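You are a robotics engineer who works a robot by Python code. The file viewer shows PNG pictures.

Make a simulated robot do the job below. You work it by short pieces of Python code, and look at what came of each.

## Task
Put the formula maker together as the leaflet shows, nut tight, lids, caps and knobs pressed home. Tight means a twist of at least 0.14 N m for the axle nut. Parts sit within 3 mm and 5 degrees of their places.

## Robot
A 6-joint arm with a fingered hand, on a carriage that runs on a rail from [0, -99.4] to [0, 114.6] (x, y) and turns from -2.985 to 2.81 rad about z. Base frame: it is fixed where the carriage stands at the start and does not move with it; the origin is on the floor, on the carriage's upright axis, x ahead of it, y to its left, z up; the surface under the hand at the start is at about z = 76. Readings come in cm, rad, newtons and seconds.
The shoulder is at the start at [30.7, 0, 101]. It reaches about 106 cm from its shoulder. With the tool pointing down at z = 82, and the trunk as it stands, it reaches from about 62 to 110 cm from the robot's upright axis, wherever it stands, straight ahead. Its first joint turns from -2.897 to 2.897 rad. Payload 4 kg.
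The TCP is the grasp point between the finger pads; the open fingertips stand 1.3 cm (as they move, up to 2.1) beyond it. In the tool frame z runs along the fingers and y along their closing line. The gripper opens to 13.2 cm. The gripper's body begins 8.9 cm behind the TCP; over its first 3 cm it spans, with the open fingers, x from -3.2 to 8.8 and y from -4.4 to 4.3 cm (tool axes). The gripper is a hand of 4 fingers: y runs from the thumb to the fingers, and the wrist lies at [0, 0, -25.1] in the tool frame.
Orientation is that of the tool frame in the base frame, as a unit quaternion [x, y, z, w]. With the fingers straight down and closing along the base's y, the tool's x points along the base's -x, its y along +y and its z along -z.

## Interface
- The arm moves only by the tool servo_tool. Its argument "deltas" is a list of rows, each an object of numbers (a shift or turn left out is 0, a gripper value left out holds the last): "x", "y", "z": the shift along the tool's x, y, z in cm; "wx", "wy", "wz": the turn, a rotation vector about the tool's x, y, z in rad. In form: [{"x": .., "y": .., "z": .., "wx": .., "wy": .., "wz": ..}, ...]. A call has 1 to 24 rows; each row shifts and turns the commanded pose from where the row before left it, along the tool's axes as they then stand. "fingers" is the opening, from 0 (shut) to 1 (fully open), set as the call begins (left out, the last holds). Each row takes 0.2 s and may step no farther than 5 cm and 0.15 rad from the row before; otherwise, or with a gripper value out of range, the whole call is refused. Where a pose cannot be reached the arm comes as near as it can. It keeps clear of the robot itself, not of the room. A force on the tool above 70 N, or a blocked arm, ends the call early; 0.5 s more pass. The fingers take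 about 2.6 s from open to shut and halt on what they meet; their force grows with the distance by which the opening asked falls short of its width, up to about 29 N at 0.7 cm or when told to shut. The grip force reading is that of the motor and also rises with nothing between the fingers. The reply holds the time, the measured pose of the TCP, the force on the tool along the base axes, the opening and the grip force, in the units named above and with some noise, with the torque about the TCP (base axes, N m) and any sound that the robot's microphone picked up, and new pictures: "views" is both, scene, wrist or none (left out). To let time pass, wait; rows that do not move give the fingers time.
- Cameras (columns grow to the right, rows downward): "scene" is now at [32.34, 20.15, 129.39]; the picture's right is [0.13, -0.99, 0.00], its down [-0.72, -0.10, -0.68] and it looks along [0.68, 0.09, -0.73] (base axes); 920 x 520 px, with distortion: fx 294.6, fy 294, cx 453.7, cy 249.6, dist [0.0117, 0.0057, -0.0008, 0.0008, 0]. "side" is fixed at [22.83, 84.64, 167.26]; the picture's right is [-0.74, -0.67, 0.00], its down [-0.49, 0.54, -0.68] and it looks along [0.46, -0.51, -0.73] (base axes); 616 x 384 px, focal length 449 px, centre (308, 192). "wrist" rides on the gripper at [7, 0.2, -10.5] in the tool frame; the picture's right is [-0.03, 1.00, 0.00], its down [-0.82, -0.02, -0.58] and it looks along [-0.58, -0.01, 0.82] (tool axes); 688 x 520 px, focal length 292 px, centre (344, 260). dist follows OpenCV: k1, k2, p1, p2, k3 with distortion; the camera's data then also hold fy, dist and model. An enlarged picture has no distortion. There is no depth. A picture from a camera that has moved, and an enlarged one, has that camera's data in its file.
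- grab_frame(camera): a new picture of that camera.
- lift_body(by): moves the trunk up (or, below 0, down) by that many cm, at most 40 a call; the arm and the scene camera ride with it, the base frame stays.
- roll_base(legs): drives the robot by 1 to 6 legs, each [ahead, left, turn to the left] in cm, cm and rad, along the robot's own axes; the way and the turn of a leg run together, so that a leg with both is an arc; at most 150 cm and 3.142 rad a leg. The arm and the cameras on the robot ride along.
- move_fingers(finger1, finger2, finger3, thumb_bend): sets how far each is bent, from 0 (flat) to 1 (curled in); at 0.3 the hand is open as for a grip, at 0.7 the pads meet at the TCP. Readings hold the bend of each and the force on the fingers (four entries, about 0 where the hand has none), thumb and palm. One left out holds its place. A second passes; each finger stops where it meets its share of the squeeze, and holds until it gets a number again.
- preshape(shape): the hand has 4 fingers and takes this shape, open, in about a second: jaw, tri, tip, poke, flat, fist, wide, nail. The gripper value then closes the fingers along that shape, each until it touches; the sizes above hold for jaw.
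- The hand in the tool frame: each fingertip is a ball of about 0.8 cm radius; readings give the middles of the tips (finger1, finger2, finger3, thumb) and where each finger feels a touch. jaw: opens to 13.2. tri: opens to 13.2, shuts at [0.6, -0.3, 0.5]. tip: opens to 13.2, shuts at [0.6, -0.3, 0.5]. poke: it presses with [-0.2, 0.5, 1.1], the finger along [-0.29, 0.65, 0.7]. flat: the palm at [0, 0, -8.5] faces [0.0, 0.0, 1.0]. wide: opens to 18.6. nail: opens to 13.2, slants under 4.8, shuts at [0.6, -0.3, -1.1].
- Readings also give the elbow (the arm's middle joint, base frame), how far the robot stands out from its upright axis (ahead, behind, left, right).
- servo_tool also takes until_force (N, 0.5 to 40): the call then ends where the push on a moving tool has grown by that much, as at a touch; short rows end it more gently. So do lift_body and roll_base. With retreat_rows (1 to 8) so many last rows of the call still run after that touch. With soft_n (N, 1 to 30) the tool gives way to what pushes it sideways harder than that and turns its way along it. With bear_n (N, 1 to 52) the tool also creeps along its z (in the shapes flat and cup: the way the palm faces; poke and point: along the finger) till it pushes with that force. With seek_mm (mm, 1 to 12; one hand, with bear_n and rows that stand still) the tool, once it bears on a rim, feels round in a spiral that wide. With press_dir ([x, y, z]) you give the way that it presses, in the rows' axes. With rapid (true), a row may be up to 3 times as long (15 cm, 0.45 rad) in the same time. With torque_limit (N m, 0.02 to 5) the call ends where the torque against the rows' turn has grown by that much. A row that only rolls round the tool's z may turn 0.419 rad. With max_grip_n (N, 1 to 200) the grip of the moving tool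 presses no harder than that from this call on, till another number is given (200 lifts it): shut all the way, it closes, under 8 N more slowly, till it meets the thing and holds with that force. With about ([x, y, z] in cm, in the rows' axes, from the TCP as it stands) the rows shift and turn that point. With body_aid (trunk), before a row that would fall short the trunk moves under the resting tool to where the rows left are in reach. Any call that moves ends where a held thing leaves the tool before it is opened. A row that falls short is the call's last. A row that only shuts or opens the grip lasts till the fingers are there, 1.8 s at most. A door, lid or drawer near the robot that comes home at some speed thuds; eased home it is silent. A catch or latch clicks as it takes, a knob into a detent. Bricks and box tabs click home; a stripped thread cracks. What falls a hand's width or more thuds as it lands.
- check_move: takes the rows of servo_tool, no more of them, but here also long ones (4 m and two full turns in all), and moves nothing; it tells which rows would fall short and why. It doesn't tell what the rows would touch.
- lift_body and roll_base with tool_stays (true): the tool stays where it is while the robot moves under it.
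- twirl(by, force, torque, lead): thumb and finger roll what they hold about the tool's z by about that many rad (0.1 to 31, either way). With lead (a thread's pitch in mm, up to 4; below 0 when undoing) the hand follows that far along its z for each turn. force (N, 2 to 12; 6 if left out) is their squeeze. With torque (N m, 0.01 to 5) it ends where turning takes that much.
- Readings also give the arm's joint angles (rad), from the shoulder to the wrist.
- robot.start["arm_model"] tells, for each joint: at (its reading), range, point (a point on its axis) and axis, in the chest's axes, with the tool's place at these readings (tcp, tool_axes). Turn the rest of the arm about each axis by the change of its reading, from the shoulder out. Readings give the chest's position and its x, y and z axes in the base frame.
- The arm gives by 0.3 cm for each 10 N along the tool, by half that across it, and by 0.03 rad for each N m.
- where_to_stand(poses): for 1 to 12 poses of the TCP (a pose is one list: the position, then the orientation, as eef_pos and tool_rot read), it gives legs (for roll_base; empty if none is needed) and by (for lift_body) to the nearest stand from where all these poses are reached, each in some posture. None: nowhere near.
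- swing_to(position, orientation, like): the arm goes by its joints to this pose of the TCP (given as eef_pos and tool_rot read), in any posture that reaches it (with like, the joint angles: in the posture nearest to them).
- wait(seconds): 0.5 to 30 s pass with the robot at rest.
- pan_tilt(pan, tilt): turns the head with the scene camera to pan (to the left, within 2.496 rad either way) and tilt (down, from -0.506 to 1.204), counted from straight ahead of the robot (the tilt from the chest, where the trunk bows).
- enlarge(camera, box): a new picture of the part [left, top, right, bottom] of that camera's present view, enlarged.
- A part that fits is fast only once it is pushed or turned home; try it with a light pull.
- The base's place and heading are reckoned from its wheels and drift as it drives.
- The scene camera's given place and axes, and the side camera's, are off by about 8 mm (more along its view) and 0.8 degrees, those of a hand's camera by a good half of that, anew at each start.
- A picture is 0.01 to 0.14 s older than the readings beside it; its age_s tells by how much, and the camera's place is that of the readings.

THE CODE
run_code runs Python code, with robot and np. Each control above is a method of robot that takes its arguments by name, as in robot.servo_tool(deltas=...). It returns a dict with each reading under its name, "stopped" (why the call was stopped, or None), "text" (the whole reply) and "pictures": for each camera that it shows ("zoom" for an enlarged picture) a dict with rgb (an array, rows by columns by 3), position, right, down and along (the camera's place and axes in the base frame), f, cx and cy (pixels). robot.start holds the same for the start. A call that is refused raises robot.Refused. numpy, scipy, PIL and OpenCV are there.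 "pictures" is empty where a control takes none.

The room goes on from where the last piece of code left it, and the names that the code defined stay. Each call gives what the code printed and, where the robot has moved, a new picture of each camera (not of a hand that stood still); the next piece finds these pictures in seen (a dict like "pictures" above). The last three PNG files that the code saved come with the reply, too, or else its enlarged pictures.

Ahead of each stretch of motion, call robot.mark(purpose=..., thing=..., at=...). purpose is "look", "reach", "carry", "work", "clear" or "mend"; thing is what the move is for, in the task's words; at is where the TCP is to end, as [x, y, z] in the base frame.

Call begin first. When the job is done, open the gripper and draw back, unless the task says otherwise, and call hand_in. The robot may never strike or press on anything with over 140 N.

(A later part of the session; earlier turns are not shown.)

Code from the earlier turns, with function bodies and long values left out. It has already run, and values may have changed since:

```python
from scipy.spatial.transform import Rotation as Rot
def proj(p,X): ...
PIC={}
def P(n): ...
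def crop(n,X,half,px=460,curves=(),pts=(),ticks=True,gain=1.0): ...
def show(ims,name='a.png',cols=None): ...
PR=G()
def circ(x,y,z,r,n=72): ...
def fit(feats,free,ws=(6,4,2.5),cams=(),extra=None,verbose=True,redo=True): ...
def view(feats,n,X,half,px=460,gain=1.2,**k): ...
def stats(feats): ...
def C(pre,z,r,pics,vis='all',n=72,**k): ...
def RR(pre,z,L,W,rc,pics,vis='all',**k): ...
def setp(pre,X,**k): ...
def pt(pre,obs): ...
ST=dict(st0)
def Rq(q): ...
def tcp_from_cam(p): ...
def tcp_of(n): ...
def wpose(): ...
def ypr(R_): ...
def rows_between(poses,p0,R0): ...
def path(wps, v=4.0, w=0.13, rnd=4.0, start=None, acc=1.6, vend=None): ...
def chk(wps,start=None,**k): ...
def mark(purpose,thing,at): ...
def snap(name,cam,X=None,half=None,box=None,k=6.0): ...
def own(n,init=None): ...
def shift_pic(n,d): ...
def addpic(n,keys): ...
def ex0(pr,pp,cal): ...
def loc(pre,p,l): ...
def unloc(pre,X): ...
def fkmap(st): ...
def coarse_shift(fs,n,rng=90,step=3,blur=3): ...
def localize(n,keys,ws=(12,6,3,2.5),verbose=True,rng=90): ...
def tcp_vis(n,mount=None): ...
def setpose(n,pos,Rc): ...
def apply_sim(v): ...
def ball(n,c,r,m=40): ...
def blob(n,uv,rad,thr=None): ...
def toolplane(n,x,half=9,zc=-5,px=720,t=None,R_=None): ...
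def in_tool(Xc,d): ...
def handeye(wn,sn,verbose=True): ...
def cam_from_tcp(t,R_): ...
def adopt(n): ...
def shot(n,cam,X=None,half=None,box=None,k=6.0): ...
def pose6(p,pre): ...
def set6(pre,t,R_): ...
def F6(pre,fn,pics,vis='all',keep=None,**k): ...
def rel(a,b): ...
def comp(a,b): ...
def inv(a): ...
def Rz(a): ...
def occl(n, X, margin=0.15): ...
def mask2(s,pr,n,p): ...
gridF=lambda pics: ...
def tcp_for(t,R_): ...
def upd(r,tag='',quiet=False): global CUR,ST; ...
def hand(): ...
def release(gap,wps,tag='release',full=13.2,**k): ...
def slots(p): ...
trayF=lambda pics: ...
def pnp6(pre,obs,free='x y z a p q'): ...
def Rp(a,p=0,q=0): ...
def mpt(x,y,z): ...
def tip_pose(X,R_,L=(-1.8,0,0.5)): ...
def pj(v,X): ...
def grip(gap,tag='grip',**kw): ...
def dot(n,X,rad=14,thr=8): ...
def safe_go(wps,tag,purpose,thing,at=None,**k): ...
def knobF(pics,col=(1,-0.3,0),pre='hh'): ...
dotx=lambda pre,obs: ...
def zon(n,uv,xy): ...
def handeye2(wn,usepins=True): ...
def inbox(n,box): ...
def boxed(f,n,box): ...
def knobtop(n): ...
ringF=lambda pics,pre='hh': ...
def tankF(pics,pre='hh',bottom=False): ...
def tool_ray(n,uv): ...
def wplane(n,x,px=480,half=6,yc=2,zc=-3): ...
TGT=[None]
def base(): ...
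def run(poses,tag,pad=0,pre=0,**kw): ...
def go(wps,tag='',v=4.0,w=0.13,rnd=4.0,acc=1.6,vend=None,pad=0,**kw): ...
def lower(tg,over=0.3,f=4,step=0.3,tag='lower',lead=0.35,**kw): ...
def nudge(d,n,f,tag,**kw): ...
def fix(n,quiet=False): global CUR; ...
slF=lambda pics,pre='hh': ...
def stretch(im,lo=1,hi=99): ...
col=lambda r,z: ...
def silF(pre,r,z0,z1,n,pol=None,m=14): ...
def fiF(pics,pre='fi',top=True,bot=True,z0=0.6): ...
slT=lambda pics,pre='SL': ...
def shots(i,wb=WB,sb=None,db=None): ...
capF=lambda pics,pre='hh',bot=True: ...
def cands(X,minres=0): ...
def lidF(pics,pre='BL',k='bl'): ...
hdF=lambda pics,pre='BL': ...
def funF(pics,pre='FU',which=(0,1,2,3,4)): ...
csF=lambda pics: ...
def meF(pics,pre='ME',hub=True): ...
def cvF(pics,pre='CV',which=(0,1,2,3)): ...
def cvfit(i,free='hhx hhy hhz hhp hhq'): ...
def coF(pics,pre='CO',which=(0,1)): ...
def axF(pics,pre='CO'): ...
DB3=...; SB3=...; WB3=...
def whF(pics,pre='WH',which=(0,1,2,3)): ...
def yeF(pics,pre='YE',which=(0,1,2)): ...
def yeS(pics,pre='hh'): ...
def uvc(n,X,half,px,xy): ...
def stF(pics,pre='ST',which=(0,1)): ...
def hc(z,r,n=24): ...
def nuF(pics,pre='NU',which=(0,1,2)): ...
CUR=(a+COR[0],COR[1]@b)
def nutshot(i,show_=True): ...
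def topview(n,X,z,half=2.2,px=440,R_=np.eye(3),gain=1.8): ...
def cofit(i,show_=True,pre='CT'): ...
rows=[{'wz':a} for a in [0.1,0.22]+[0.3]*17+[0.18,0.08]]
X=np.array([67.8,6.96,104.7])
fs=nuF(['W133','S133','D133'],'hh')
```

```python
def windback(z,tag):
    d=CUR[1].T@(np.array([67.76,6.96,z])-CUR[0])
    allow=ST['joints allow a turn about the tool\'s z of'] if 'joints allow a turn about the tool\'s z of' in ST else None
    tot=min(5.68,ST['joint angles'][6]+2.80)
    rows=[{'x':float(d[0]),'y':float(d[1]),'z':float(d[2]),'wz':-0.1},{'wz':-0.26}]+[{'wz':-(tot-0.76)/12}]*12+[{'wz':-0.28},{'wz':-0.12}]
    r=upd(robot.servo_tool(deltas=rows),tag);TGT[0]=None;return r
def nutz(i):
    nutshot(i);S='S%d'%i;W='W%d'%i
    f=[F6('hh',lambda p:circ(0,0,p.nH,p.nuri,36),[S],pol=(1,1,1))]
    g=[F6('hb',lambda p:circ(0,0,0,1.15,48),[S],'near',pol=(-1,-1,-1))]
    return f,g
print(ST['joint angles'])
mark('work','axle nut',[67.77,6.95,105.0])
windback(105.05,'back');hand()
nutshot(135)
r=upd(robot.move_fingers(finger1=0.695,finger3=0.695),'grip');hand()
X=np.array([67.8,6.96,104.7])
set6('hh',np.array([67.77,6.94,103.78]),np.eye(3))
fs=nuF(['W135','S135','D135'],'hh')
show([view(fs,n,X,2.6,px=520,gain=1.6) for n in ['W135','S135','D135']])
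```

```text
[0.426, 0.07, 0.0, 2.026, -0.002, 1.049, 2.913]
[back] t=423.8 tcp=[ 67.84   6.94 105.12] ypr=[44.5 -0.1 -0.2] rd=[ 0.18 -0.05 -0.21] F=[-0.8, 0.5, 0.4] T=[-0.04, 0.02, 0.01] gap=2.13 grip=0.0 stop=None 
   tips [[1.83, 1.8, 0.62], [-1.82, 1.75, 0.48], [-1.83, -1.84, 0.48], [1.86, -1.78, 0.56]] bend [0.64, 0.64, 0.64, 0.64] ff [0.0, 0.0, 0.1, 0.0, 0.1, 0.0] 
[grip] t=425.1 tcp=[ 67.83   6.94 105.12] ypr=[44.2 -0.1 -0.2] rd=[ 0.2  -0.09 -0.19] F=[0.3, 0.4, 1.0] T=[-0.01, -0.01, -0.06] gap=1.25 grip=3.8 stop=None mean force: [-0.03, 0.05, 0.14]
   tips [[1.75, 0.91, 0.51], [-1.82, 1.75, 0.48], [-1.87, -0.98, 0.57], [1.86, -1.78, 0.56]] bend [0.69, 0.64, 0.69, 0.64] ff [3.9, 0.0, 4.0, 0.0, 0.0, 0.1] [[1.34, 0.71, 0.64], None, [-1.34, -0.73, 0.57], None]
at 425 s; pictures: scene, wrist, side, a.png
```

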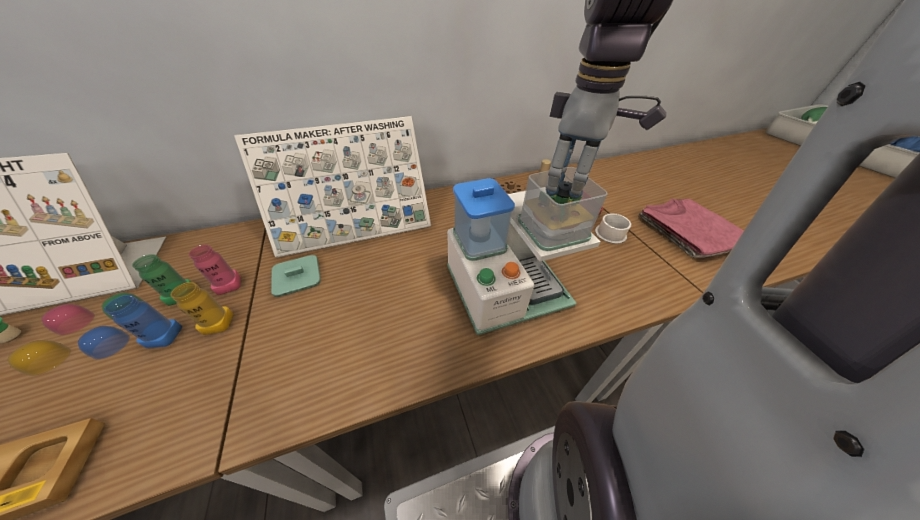

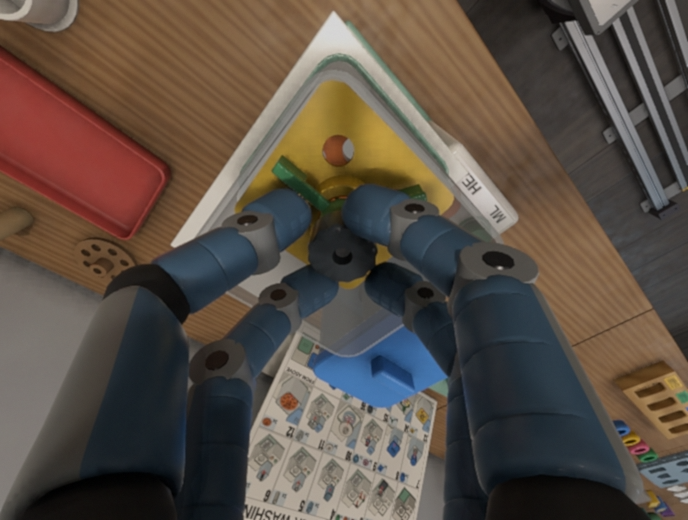

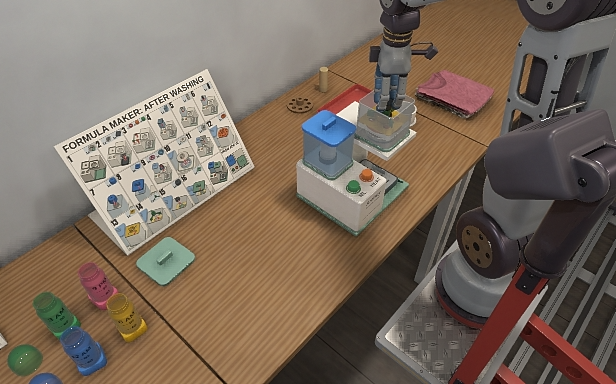

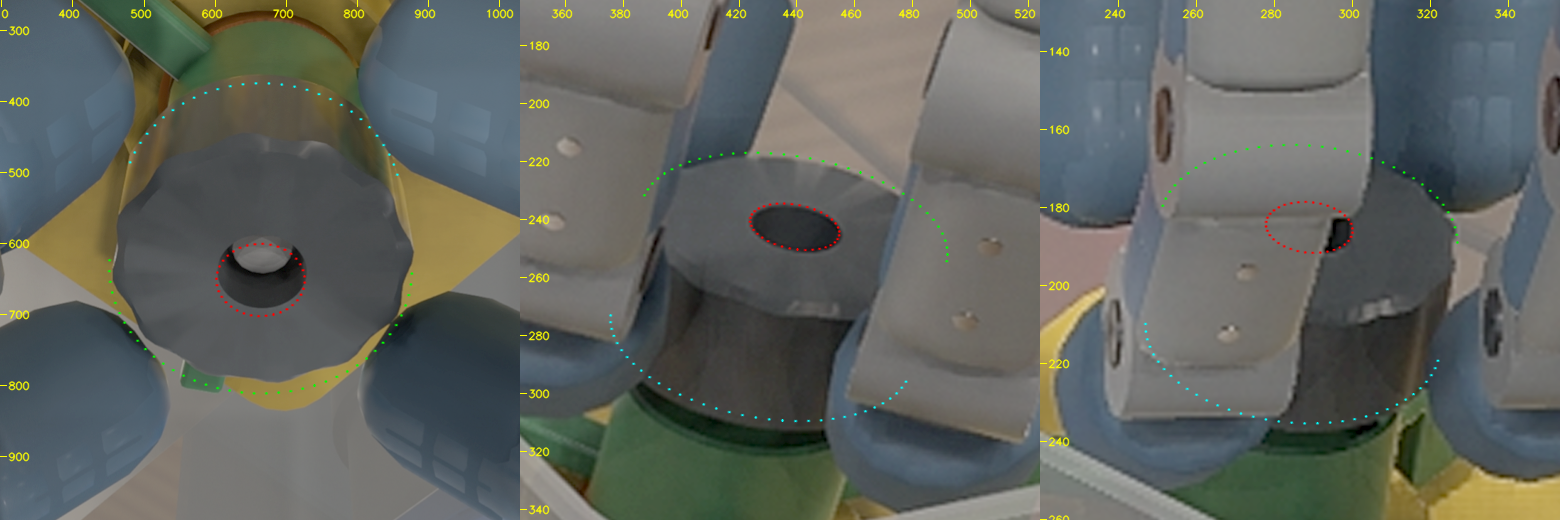

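```python
mark('work','axle nut',[67.77,6.95,104.9])
rows=[{'wz':a} for a in [0.1,0.22]+[0.3]*17+[0.18,0.08]]
r=upd(robot.servo_tool(deltas=rows,bear_n=1.5,torque_limit=0.15),'turn3');hand()
TGT[0]=None
nutshot(136)
X=np.array([67.8,6.96,104.7])
fs=nuF(['W136','S136','D136'],'hh')
show([view(fs,n,X,2.6,px=520,gain=1.6) for n in ['W136','S136','D136']])
```

```text
[turn3] t=429.8 tcp=[ 67.95   6.88 104.65] ypr=[78.6 -0.1 -0.3] rd=[ 0.09 -0.01 -0.25] F=[0.2, 1.0, 0.0] T=[-0.01, 0.0, 0.02] gap=1.59 grip=3.4 stop=None 
   tips [[1.86, 1.28, 0.57], [-1.82, 1.75, 0.48], [-1.86, -0.76, 0.41], [1.86, -1.78, 0.56]] bend [0.67, 0.64, 0.71, 0.64] ff [3.0, 0.0, 3.5, 0.1, 0.1, 0.0] [[1.31, 1.19, 0.65], None, [-1.28, -0.47, 0.42], None]
at 430 s; pictures: scene, wrist, side, a.png
```

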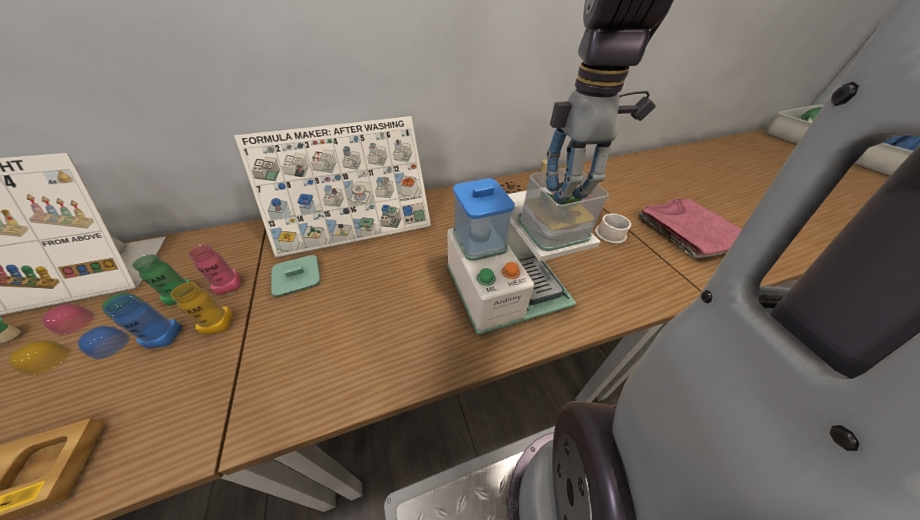

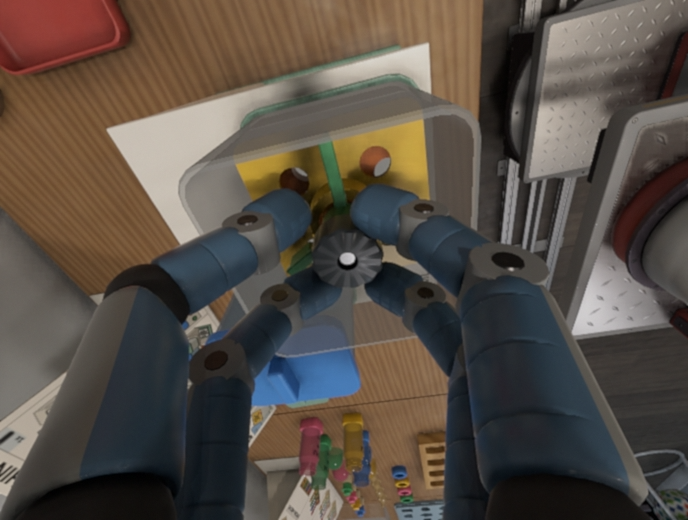

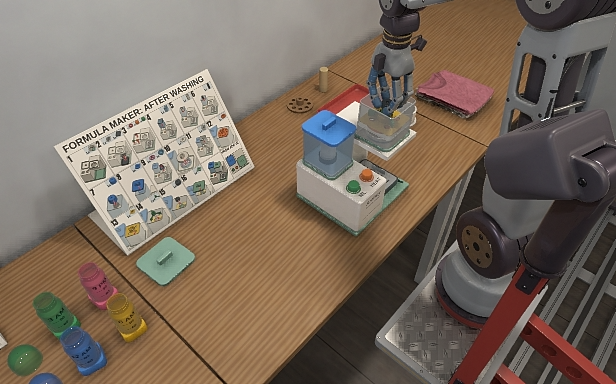

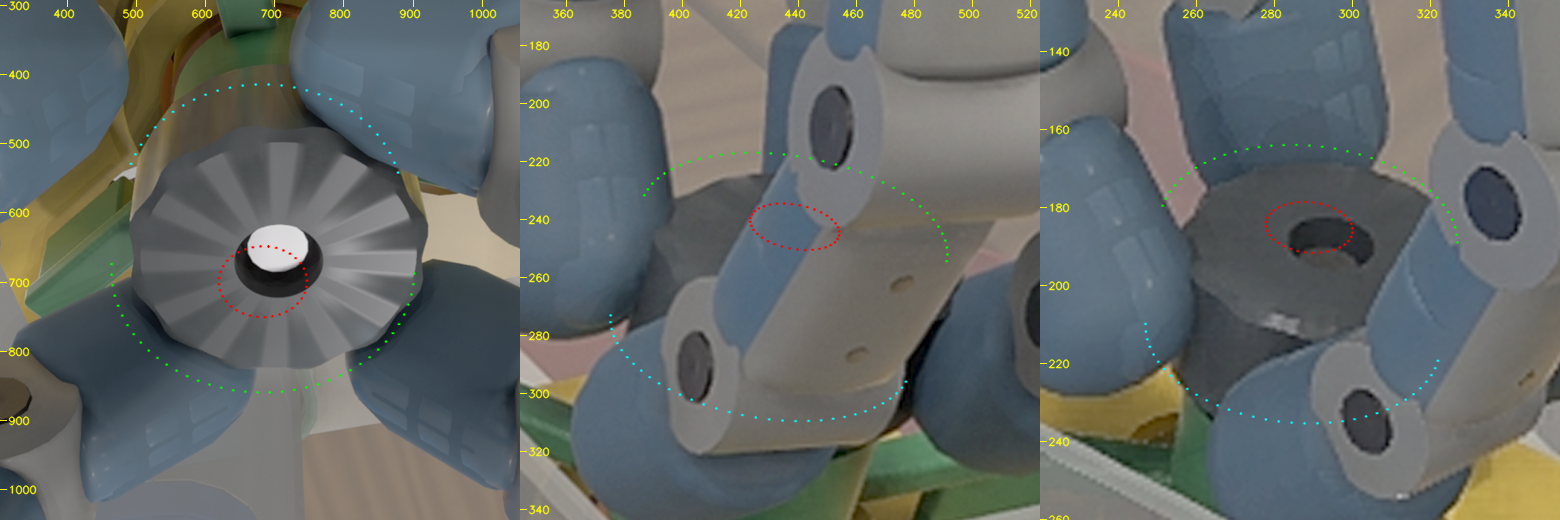

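```python
r=upd(robot.move_fingers(finger1=0.645,finger3=0.645),'rel');hand()
cofit(137,False)
def windback(z,tag,xy):
    d=CUR[1].T@(np.array([xy[0],xy[1],z])-CUR[0])
    tot=min(5.68,ST['joint angles'][6]+2.80)
    rows=[{'x':float(d[0]),'y':float(d[1]),'z':float(d[2]),'wz':-0.1},{'wz':-0.26}]+[{'wz':-(tot-0.76)/12}]*12+[{'wz':-0.28},{'wz':-0.12}]
    r=upd(robot.servo_tool(deltas=rows),tag);TGT[0]=None;return r
ok=max(ST['finger forces'])<1 and abs(PR['CTp'])<0.5 and abs(PR['CTq'])<0.5
if ok:
    windback(104.95,'back',(PR['CTx'],PR['CTy']));hand()
nutshot(138)
X=np.array([67.8,6.96,104.7])
set6('hh',np.array([PR['CTx'],PR['CTy'],103.55]),np.eye(3))
fs=nuF(['W138','S138','D138'],'hh')
show([view(fs,n,X,2.6,px=520,gain=1.6) for n in ['W138','S138','D138']])
```

```text
[rel] t=431.0 tcp=[ 67.89   6.91 104.65] ypr=[78.8 -0.1 -0.2] rd=[ 0.14 -0.03 -0.25] F=[0.9, 0.2, -0.7] T=[-0.02, -0.03, 0.02] gap=2.06 grip=0.0 stop=None mean force: [0.2, 0.24, -0.09]
   tips [[1.81, 1.69, 0.46], [-1.82, 1.75, 0.48], [-1.76, -1.82, 0.48], [1.86, -1.78, 0.56]] bend [0.64, 0.64, 0.64, 0.64] ff [0.0, 0.0, 0.1, 0.0, 0.1, 0.1] 
158 {'x': 67.68, 'y': 6.93, 'z': 95.52, 'a': 0.01, 'p': 0.04, 'q': 0.11}
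axle top in tool [0.04 0.2  0.03]
[back] t=434.7 tcp=[ 67.72   6.88 104.94] ypr=[44.1 -0.  -0.2] rd=[ 0.15 -0.06 -0.22] F=[0.1, -0.1, 0.1] T=[-0.01, -0.02, -0.02] gap=2.09 grip=0.0 stop=None 
   tips [[1.77, 1.75, 0.54], [-1.82, 1.75, 0.48], [-1.76, -1.82, 0.48], [1.86, -1.78, 0.56]] bend [0.64, 0.64, 0.64, 0.64] ff [0.0, 0.0, 0.0, 0.0, 0.0, 0.1]
at 435 s; pictures: scene, wrist, side, a.png
```

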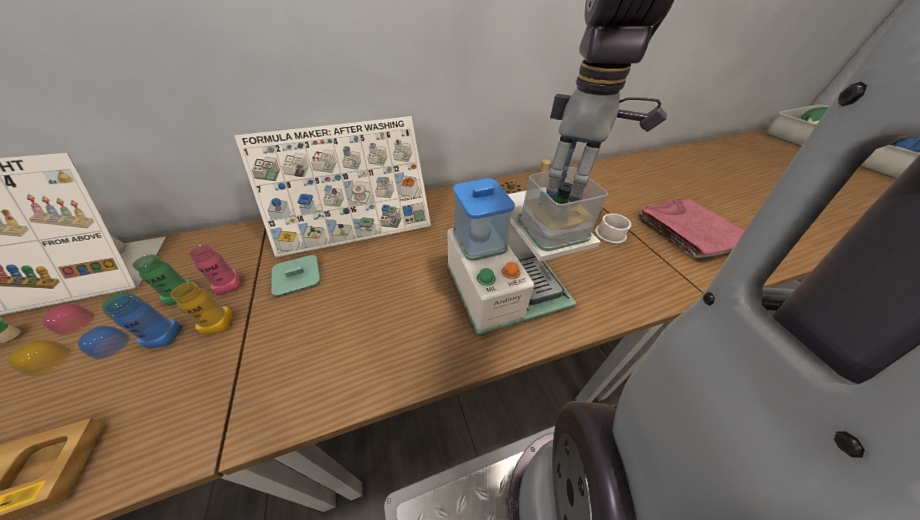

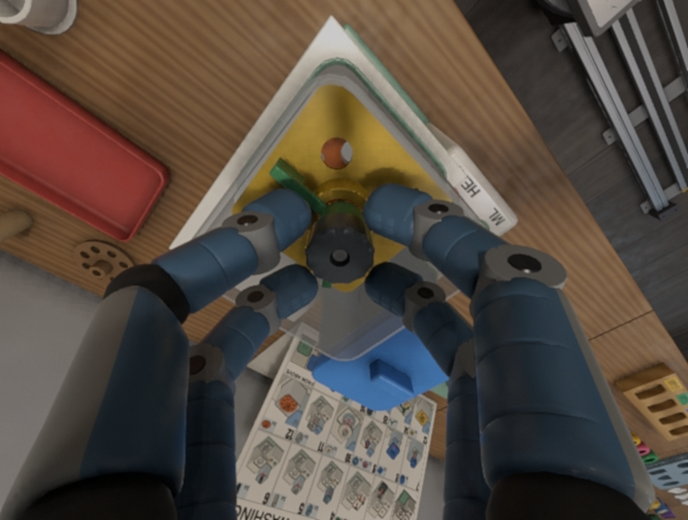

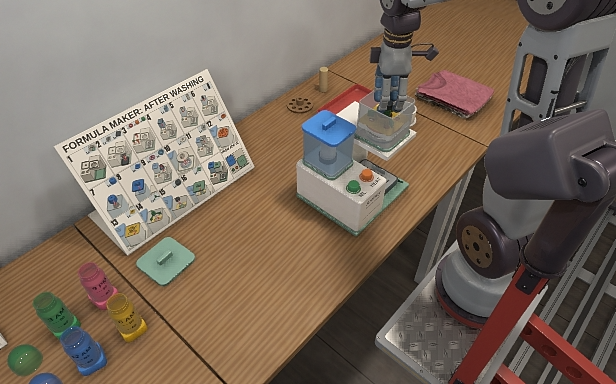

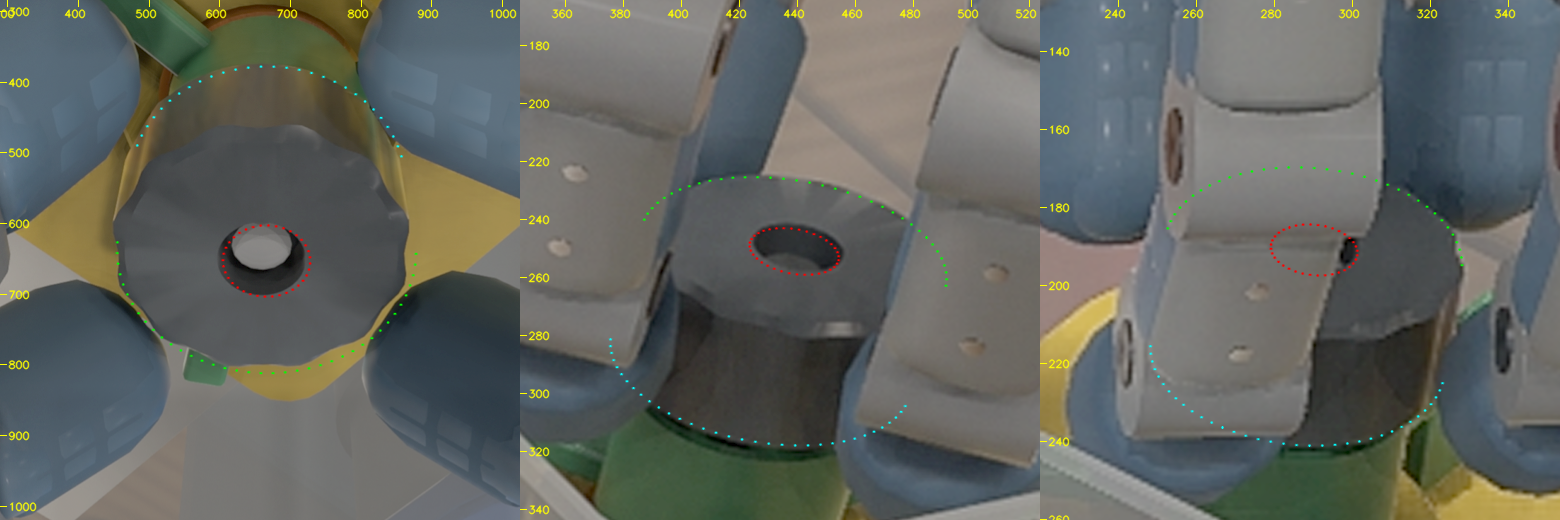

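```python
mark('work','axle nut',[67.7,6.93,104.7])
r=upd(robot.move_fingers(finger1=0.70,finger3=0.70),'grip');hand()
rows=[{'wz':a} for a in [0.1,0.22]+[0.3]*17+[0.18,0.08]]
r=upd(robot.servo_tool(deltas=rows,bear_n=1.5,torque_limit=0.12),'turn4');hand()
TGT[0]=None
nutshot(139)
X=np.array([67.8,6.96,104.7])
fs=nuF(['W139','S139','D139'],'hh')
show([view(fs,n,X,2.6,px=520,gain=1.6) for n in ['W139','S139','D139']])
```

```text
[grip] t=436.0 tcp=[ 67.73   6.87 104.94] ypr=[44.  -0.  -0.2] rd=[ 0.23 -0.11 -0.24] F=[1.5, -0.8, 0.5] T=[0.03, -0.04, -0.04] gap=1.12 grip=6.3 stop=None mean force: [0.44, -0.59, 0.13]
   tips [[1.79, 0.74, 0.47], [-1.82, 1.75, 0.48], [-1.75, -0.88, 0.54], [1.86, -1.78, 0.56]] bend [0.7, 0.64, 0.7, 0.64] ff [5.4, 0.0, 6.9, 0.1, 0.1, 0.1] [[1.35, 0.73, 0.5], None, [-1.38, -0.54, 0.57], None]
[turn4] t=440.1 tcp=[ 67.79   6.92 104.94] ypr=[133.5   0.2  -0.2] rd=[ 0.18 -0.02 -0.27] F=[1.2, 2.3, 1.1] T=[0.0, 0.01, 0.03] gap=1.36 grip=5.2 stop=stopped in row 19: the torque grew by the amount asked; the commanded pose is now the measured one 
   tips [[1.73, 0.91, 0.61], [-1.75, 1.75, 0.59], [-1.89, -0.62, 0.52], [1.86, -1.78, 0.56]] bend [0.68, 0.64, 0.71, 0.64] ff [4.5, 0.0, 5.7, 0.0, 0.1, 0.0] [[1.45, 0.73, 0.59], None, [-1.32, -0.29, 0.46], None]
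at 440 s; pictures: scene, wrist, side, a.png
```

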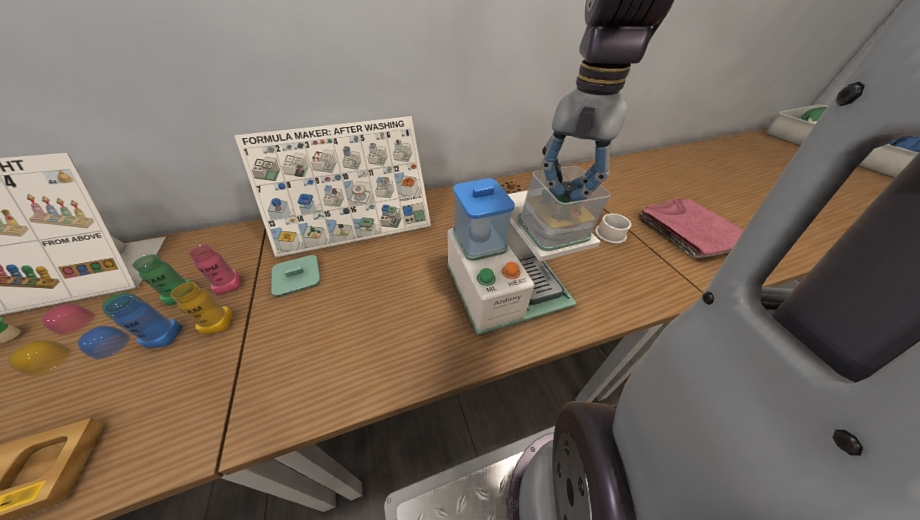

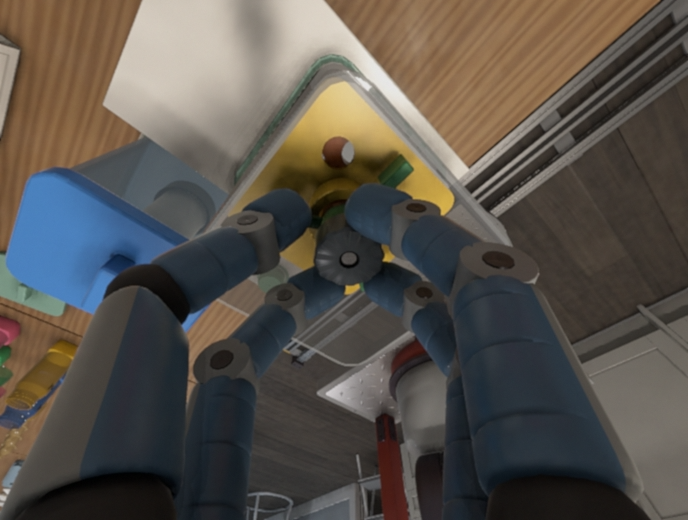

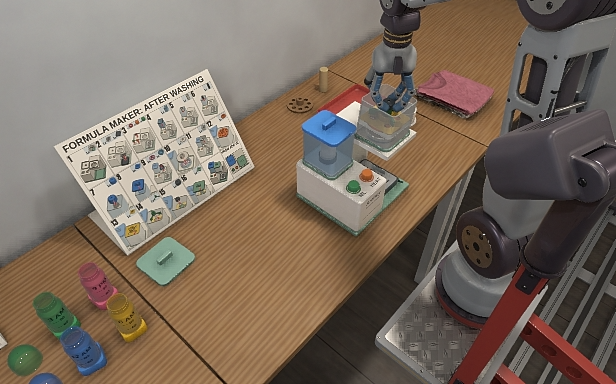

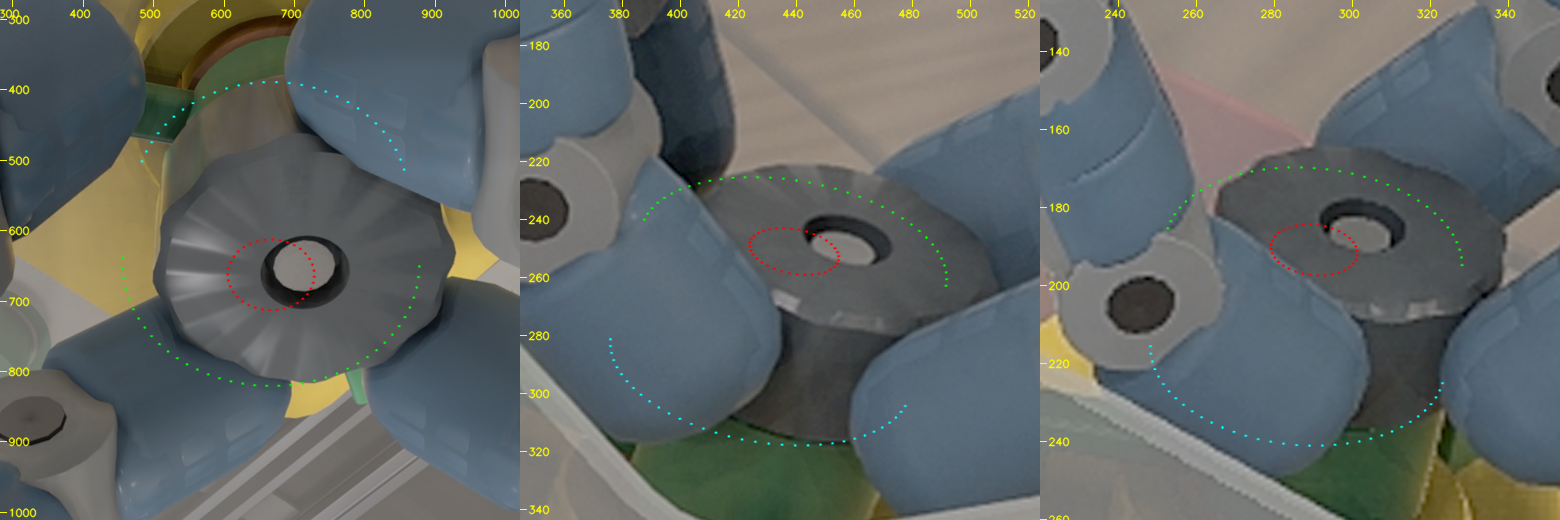

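```python
def cofit(i,show_=True,pre='CT'):
    shots(i,WB3,SB3,DB3)
    for n in 'WSD': PIC[n+str(i)]['occ']=False
    S,D,W='S%d'%i,'D%d'%i,'W%d'%i
    fs=coF([S,D],pre,(0,2))
    best=None
    for tp,tq in ((0,0),(2.5,0),(-2.5,0),(0,2.5),(0,-2.5),(-2,2),(2,2),(-2,-2),(2,-2)):
        Rt=Rot.from_euler('yx',[tp,tq],degrees=True).as_matrix();set6(pre,np.array([67.76,6.95,95.52+0.087*(abs(tp)+abs(tq))]),Rt)
        fit(fs,' '.join(pre+k for k in 'xyzapq'),ws=(8,5,3),verbose=False)
        sc=sum((np.abs(((proj(P(n),f.geo(PR,n)[0][f.obs[n][0]])-f.obs[n][1])*f.obs[n][2]).sum(1))<0.7).sum() for f in fs for n in f.pics if len(f.obs[n][0]))
        if best is None or sc>best[0]: best=(sc,pose6(PR,pre))
        if (tp,tq)==(0,0) and sc>145 and abs(PR[pre+'p'])+abs(PR[pre+'q'])<0.4: break
    set6(pre,*best[1]);print(best[0],{k:round(PR[pre+k],2) for k in 'xyzapq'})
    t,R_=best[1];print('axle top in tool',np.round(CUR[1].T@(t+R_@np.array([0,0,9.1])-CUR[0]),2))
    fb=coF([S,D],pre,(1,));X=np.array([67.8,6.96,100])
    if show_: show([view(fs+fb,n,X,8,px=600,gain=1.2) for n in [S,D]]+[crop(W,[67.8,7,104.7],7,px=600,gain=1.4)])
cofit(140)
t,R_=pose6(PR,'CT')
for c in ([5,5,0],[5,-5,0],[-5,5,0],[-5,-5,0],[0,0,9.76]): print(c,t+R_@np.array(c))
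```

```text
172 {'x': 67.73, 'y': 7.0, 'z': 95.9, 'a': -0.76, 'p': -2.19, 'q': 2.35}
axle top in tool [-0.07  0.5  -0.05]
[5, 5, 0] [72.781 11.925 96.292]
[5, -5, 0] [72.665  1.934 95.883]
[-5, 5, 0] [62.789 12.057 95.91 ]
[-5, -5, 0] [62.673  2.066 95.5  ]
[0, 0, 9.76] [ 67.349   6.6   105.641]
at 440 s; pictures: a.png
```

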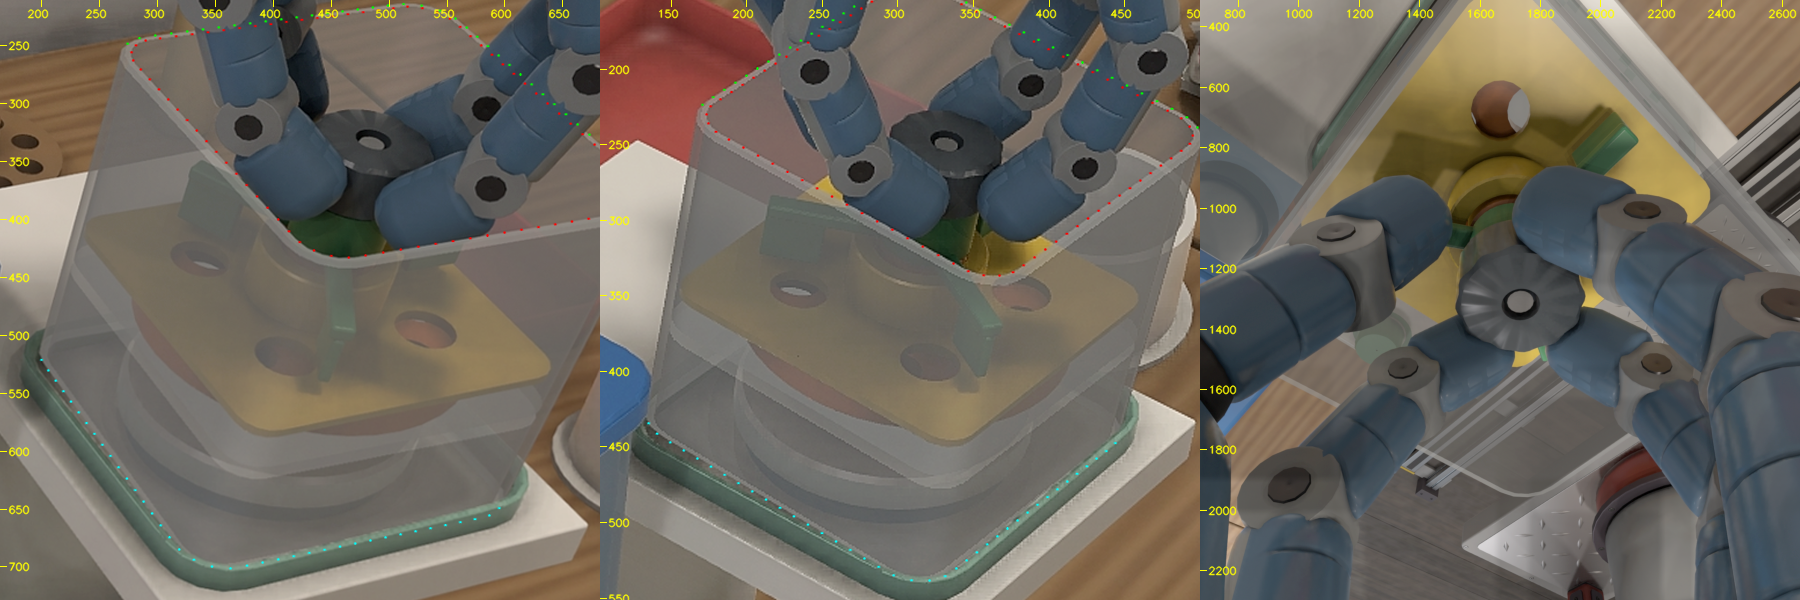

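```python
mark('mend','container',[68.15,7.25,104.6])
TGT[0]=None
r=nudge([0.36,0.33,-0.36],3,4,'settle');hand()
r=upd(robot.move_fingers(finger1=0.645,finger3=0.645),'rel');hand()
TGT[0]=None
cofit(141)
```

```text
[settle] t=441.1 tcp=[ 68.1    7.27 104.58] ypr=[133.6   0.2  -0.2] rd=[ 0.16 -0.09 -0.31] F=[1.0, -1.0, 0.9] T=[-0.04, -0.05, 0.0] gap=1.30 grip=5.4 stop=None 
   err [-0.05  0.02  0.01]
   tips [[1.73, 0.91, 0.61], [-1.75, 1.75, 0.59], [-1.73, -0.57, 0.36], [1.86, -1.78, 0.56]] bend [0.69, 0.64, 0.71, 0.64] ff [6.0, 0.0, 5.2, 0.0, 0.0, 0.0] [[1.42, 0.7, 0.58], None, [-1.23, -0.36, 0.44], None]
[rel] t=442.4 tcp=[ 68.08   7.28 104.54] ypr=[133.6   0.1  -0.1] rd=[ 0.17 -0.08 -0.29] F=[0.6, -0.2, 0.1] T=[-0.03, -0.01, -0.03] gap=2.12 grip=0.2 stop=None mean force: [0.55, -0.04, 0.5]
   tips [[1.8, 1.85, 0.68], [-1.75, 1.75, 0.59], [-1.8, -1.76, 0.53], [1.86, -1.78, 0.56]] bend [0.64, 0.64, 0.64, 0.64] ff [0.1, 0.1, 0.0, 0.1, 0.0, 0.1] 
174 {'x': 67.71, 'y': 6.98, 'z': 95.52, 'a': -0.27, 'p': 0.01, 'q': 0.08}
axle top in tool [-0.03  0.48 -0.08]
at 442 s; pictures: scene, wrist, side, a.png
```

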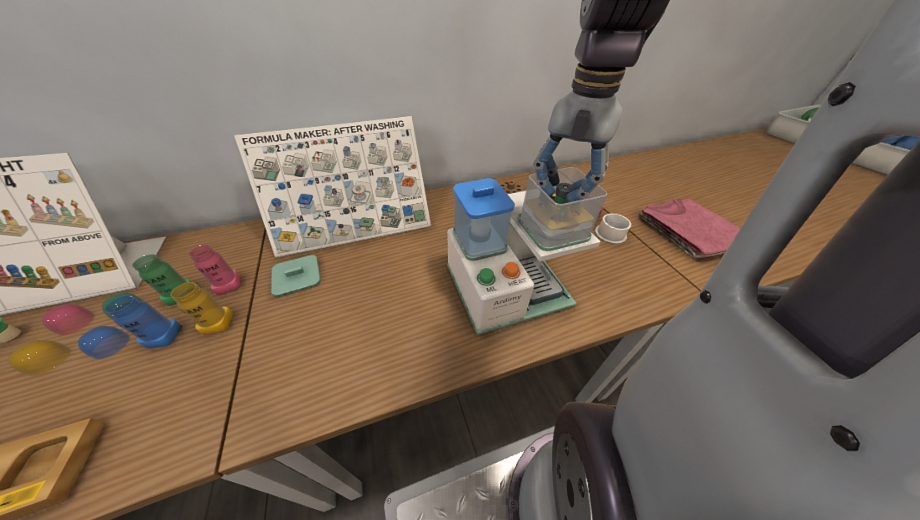

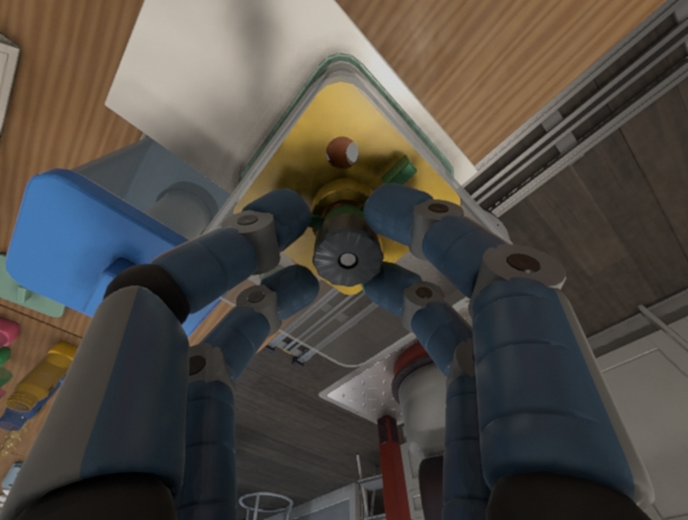

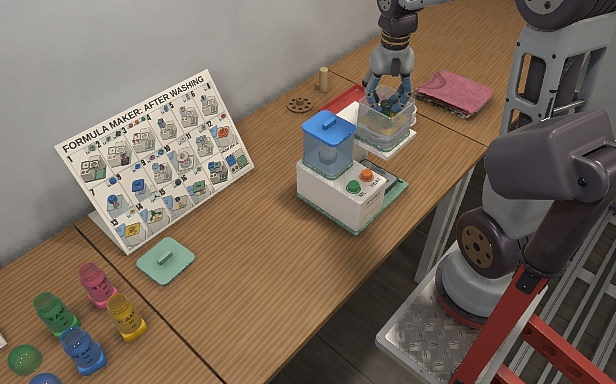

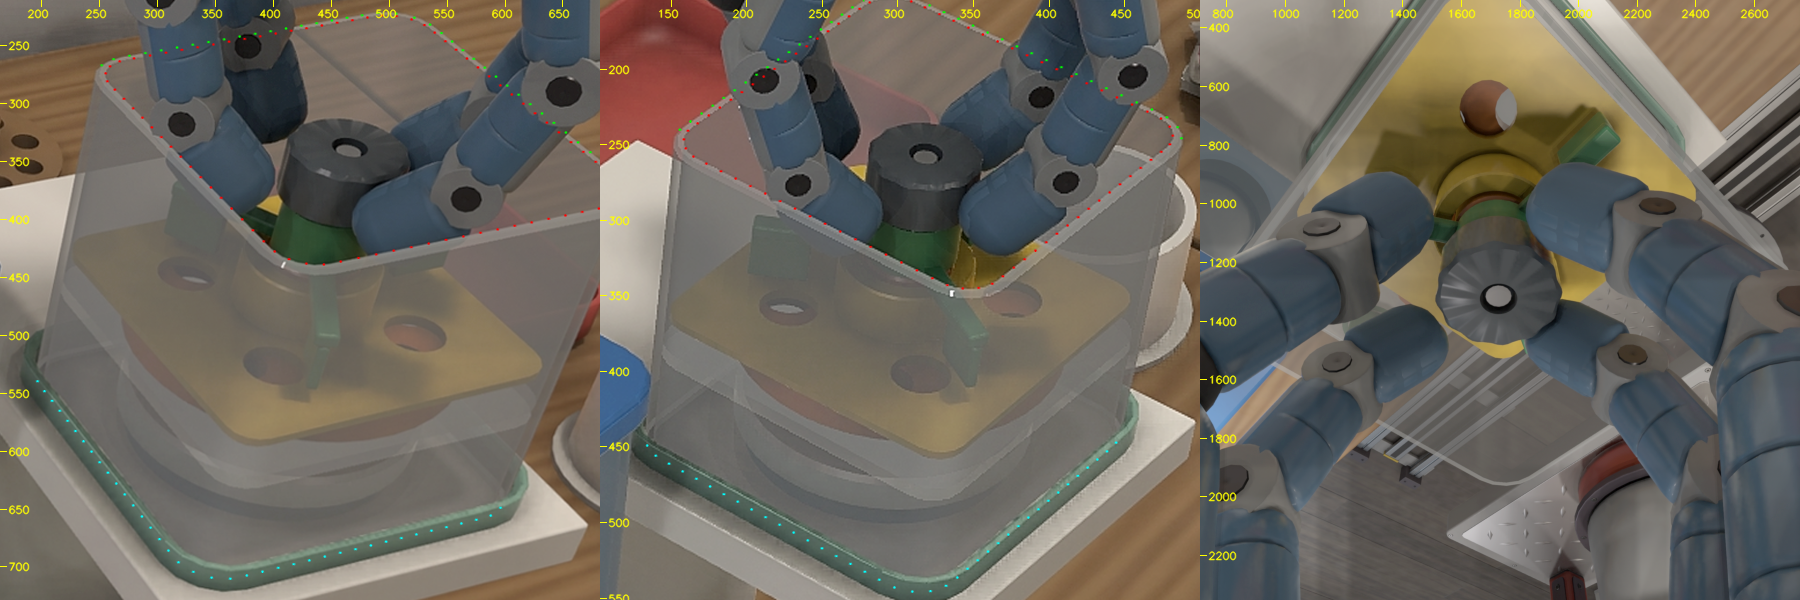

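```python
def windback(z,tag,xy,tot=None):
    d=CUR[1].T@(np.array([xy[0],xy[1],z])-CUR[0])
    tot=tot or min(5.68,ST['joint angles'][6]+2.78);n=int(np.ceil((tot-0.66)/0.41))
    rows=[{'x':float(d[0]),'y':float(d[1]),'z':float(d[2]),'wz':-0.04},{'wz':-0.22}]+[{'wz':-(tot-0.66)/n}]*n+[{'wz':-0.28},{'wz':-0.12}]
    r=upd(robot.servo_tool(deltas=rows),tag);TGT[0]=None;return r
nutshot(142)
mark('work','axle nut',[67.73,6.97,104.8])
windback(104.8,'back',(67.73,6.98));hand()
nutshot(143)
X=np.array([67.8,6.96,104.3])
set6('hh',np.array([PR['CTx'],PR['CTy'],103.40]),np.eye(3))
ns=['W143','S143','D143','W142','S142','D142']
fs=nuF(ns,'hh')
show([view(fs,n,X,2.4,px=520,gain=1.6) for n in ns],cols=3)
```

```text
[back] t=445.6 tcp=[ 67.69   6.99 104.85] ypr=[45.  -0.2  0.2] rd=[ 0.25 -0.08 -0.19] F=[0.7, 0.2, 0.4] T=[0.01, 0.0, -0.01] gap=2.07 grip=0.1 stop=None 
   tips [[1.82, 1.82, 0.48], [-1.75, 1.75, 0.59], [-1.8, -1.76, 0.53], [1.86, -1.78, 0.56]] bend [0.64, 0.64, 0.64, 0.64] ff [0.0, 0.0, 0.0, 0.0, 0.0, 0.1]
at 446 s; pictures: scene, wrist, side, a.png
```

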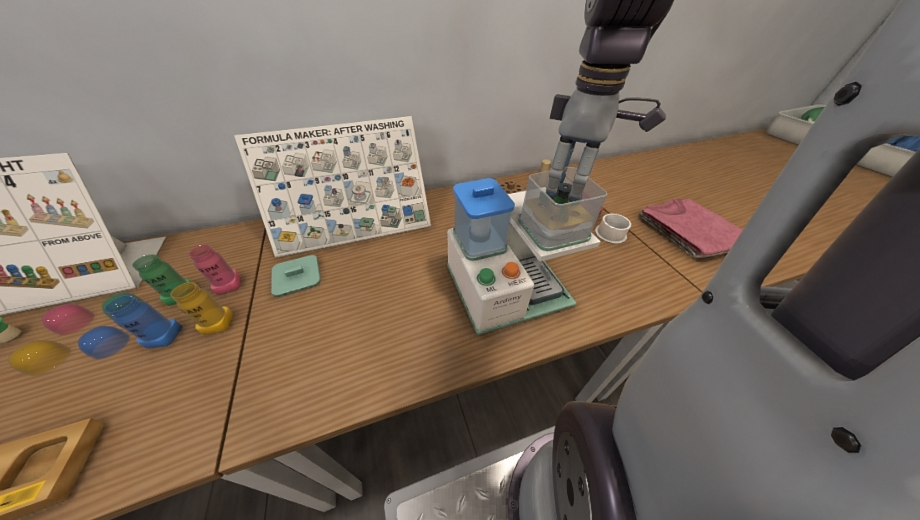

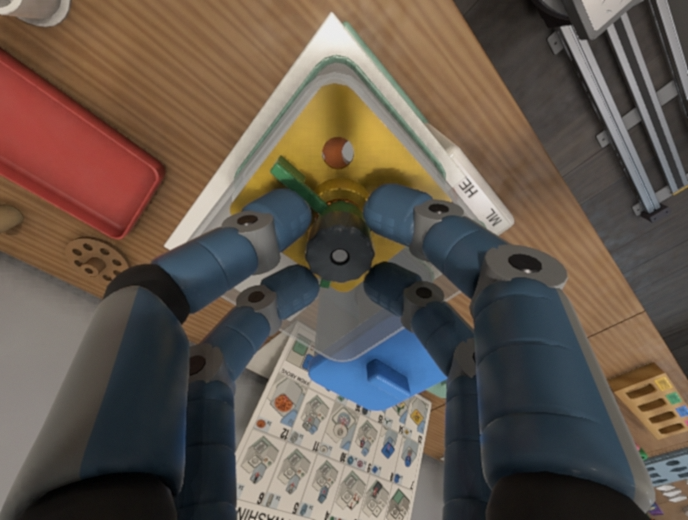

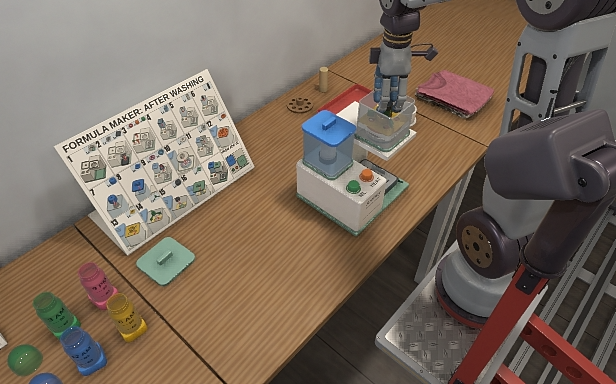

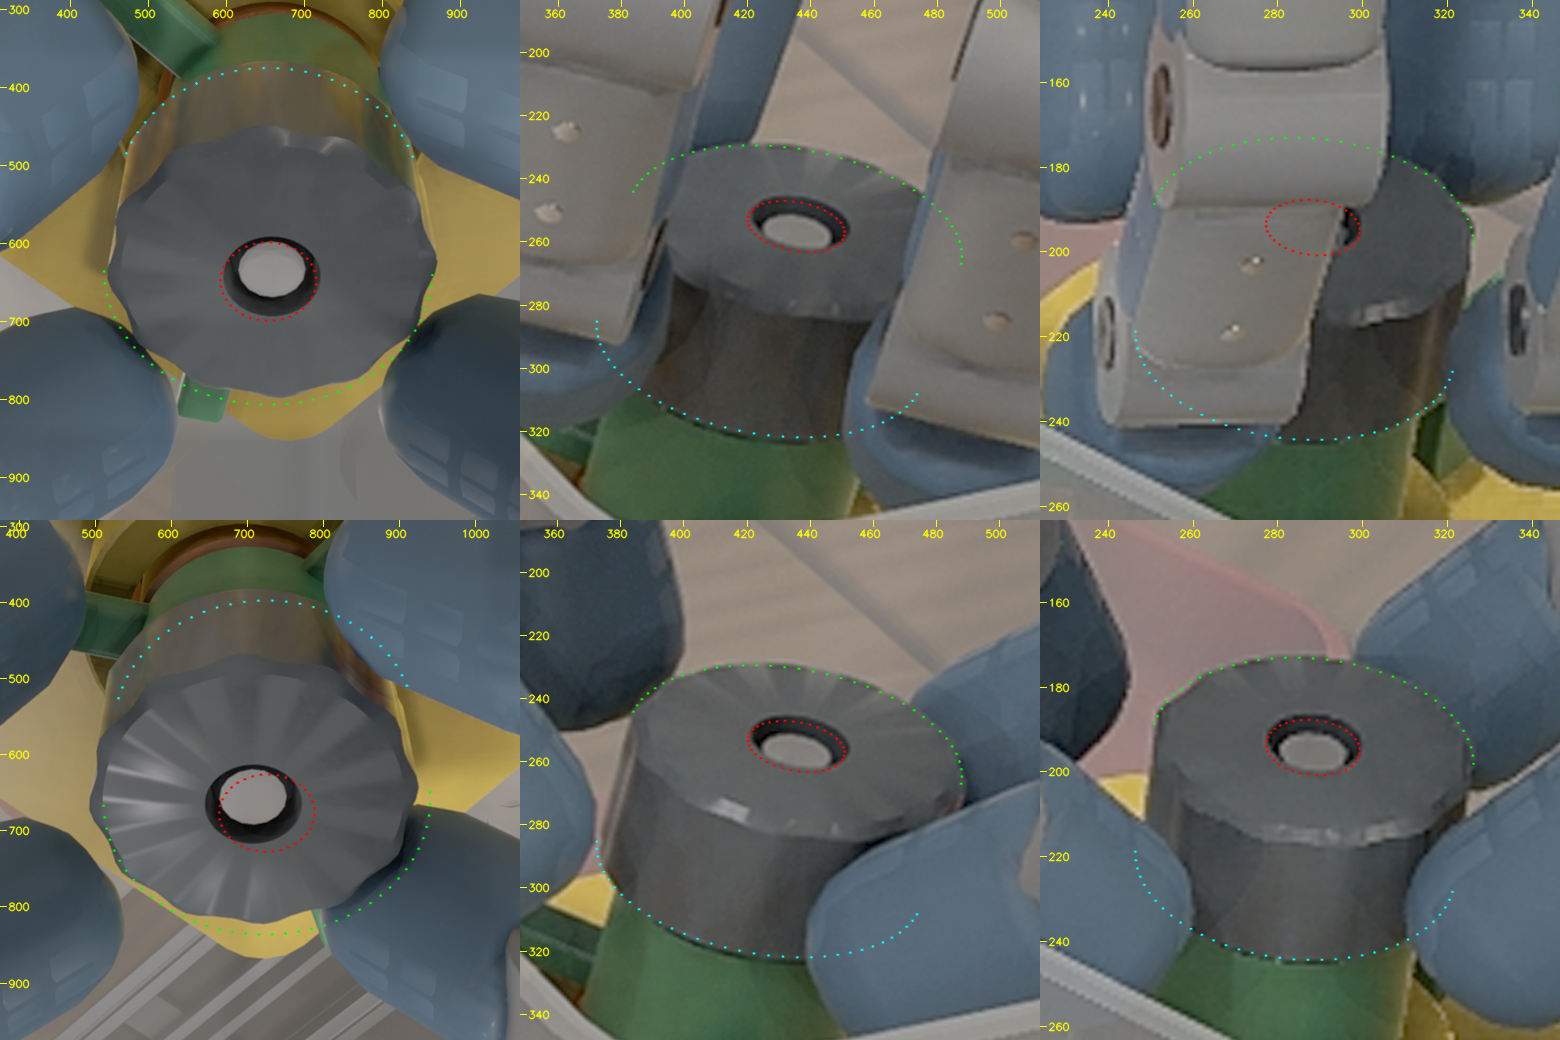

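```python
mark('work','axle nut',[67.72,6.98,104.6])
r=upd(robot.move_fingers(finger1=0.70,finger2=0.70,finger3=0.70,thumb_bend=0.70),'grip');hand()
if np.hypot(*ST['contact_force'][:2])<4:
    rows=[{'wz':a} for a in [0.03,0.1]+[0.18]*9+[0.12]*13]
    r=upd(robot.servo_tool(deltas=rows,bear_n=4,torque_limit=0.14),'turn5');hand()
TGT[0]=None
cofit(144)
```

```text
[grip] t=446.9 tcp=[ 67.68   6.98 104.84] ypr=[44.9 -0.2  0.2] rd=[ 0.2  -0.01 -0.27] F=[0.4, -0.4, -0.1] T=[0.02, -0.03, 0.01] gap=0.11 grip=8.3 stop=None mean force: [0.59, 0.28, 0.05]
   tips [[1.83, 0.78, 0.55], [-1.82, 1.03, 0.57], [-1.84, -1.01, 0.6], [1.85, -0.78, 0.41]] bend [0.7, 0.69, 0.69, 0.69] ff [3.0, 4.4, 5.2, 0.0, 4.3, 0.1] [[1.37, 0.5, 0.56], [-1.26, 0.68, 0.61], [-1.3, -0.63, 0.66], [1.42, -0.47, 0.37]]
[turn5] t=448.3 tcp=[ 67.86   6.97 104.65] ypr=[28.2 -0.1  0. ] rd=[ 0.28 -0.08 -0.19] F=[-0.5, 0.5, 0.4] T=[0.0, 0.03, 0.11] gap=0.02 grip=20.3 stop=stopped in row 5: the torque grew by the amount asked; the commanded pose is now the measured one 
   tips [[1.83, 0.78, 0.55], [-1.82, 1.03, 0.57], [-1.73, -0.55, 0.44], [1.85, -0.68, 0.49]] bend [0.7, 0.69, 0.71, 0.7] ff [17.4, 7.0, 14.9, 0.0, 3.0, 0.0] [[1.32, 0.72, 0.65], [-1.29, 0.81, 0.58], [-1.34, -0.49, 0.51], [1.25, -0.48, 0.51]]
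165 {'x': 67.72, 'y': 6.99, 'z': 95.51, 'a': -0.98, 'p': 0.03, 'q': 0.09}
axle top in tool [0.11 0.08 0.05]
at 448 s; pictures: scene, wrist, side, a.png
```

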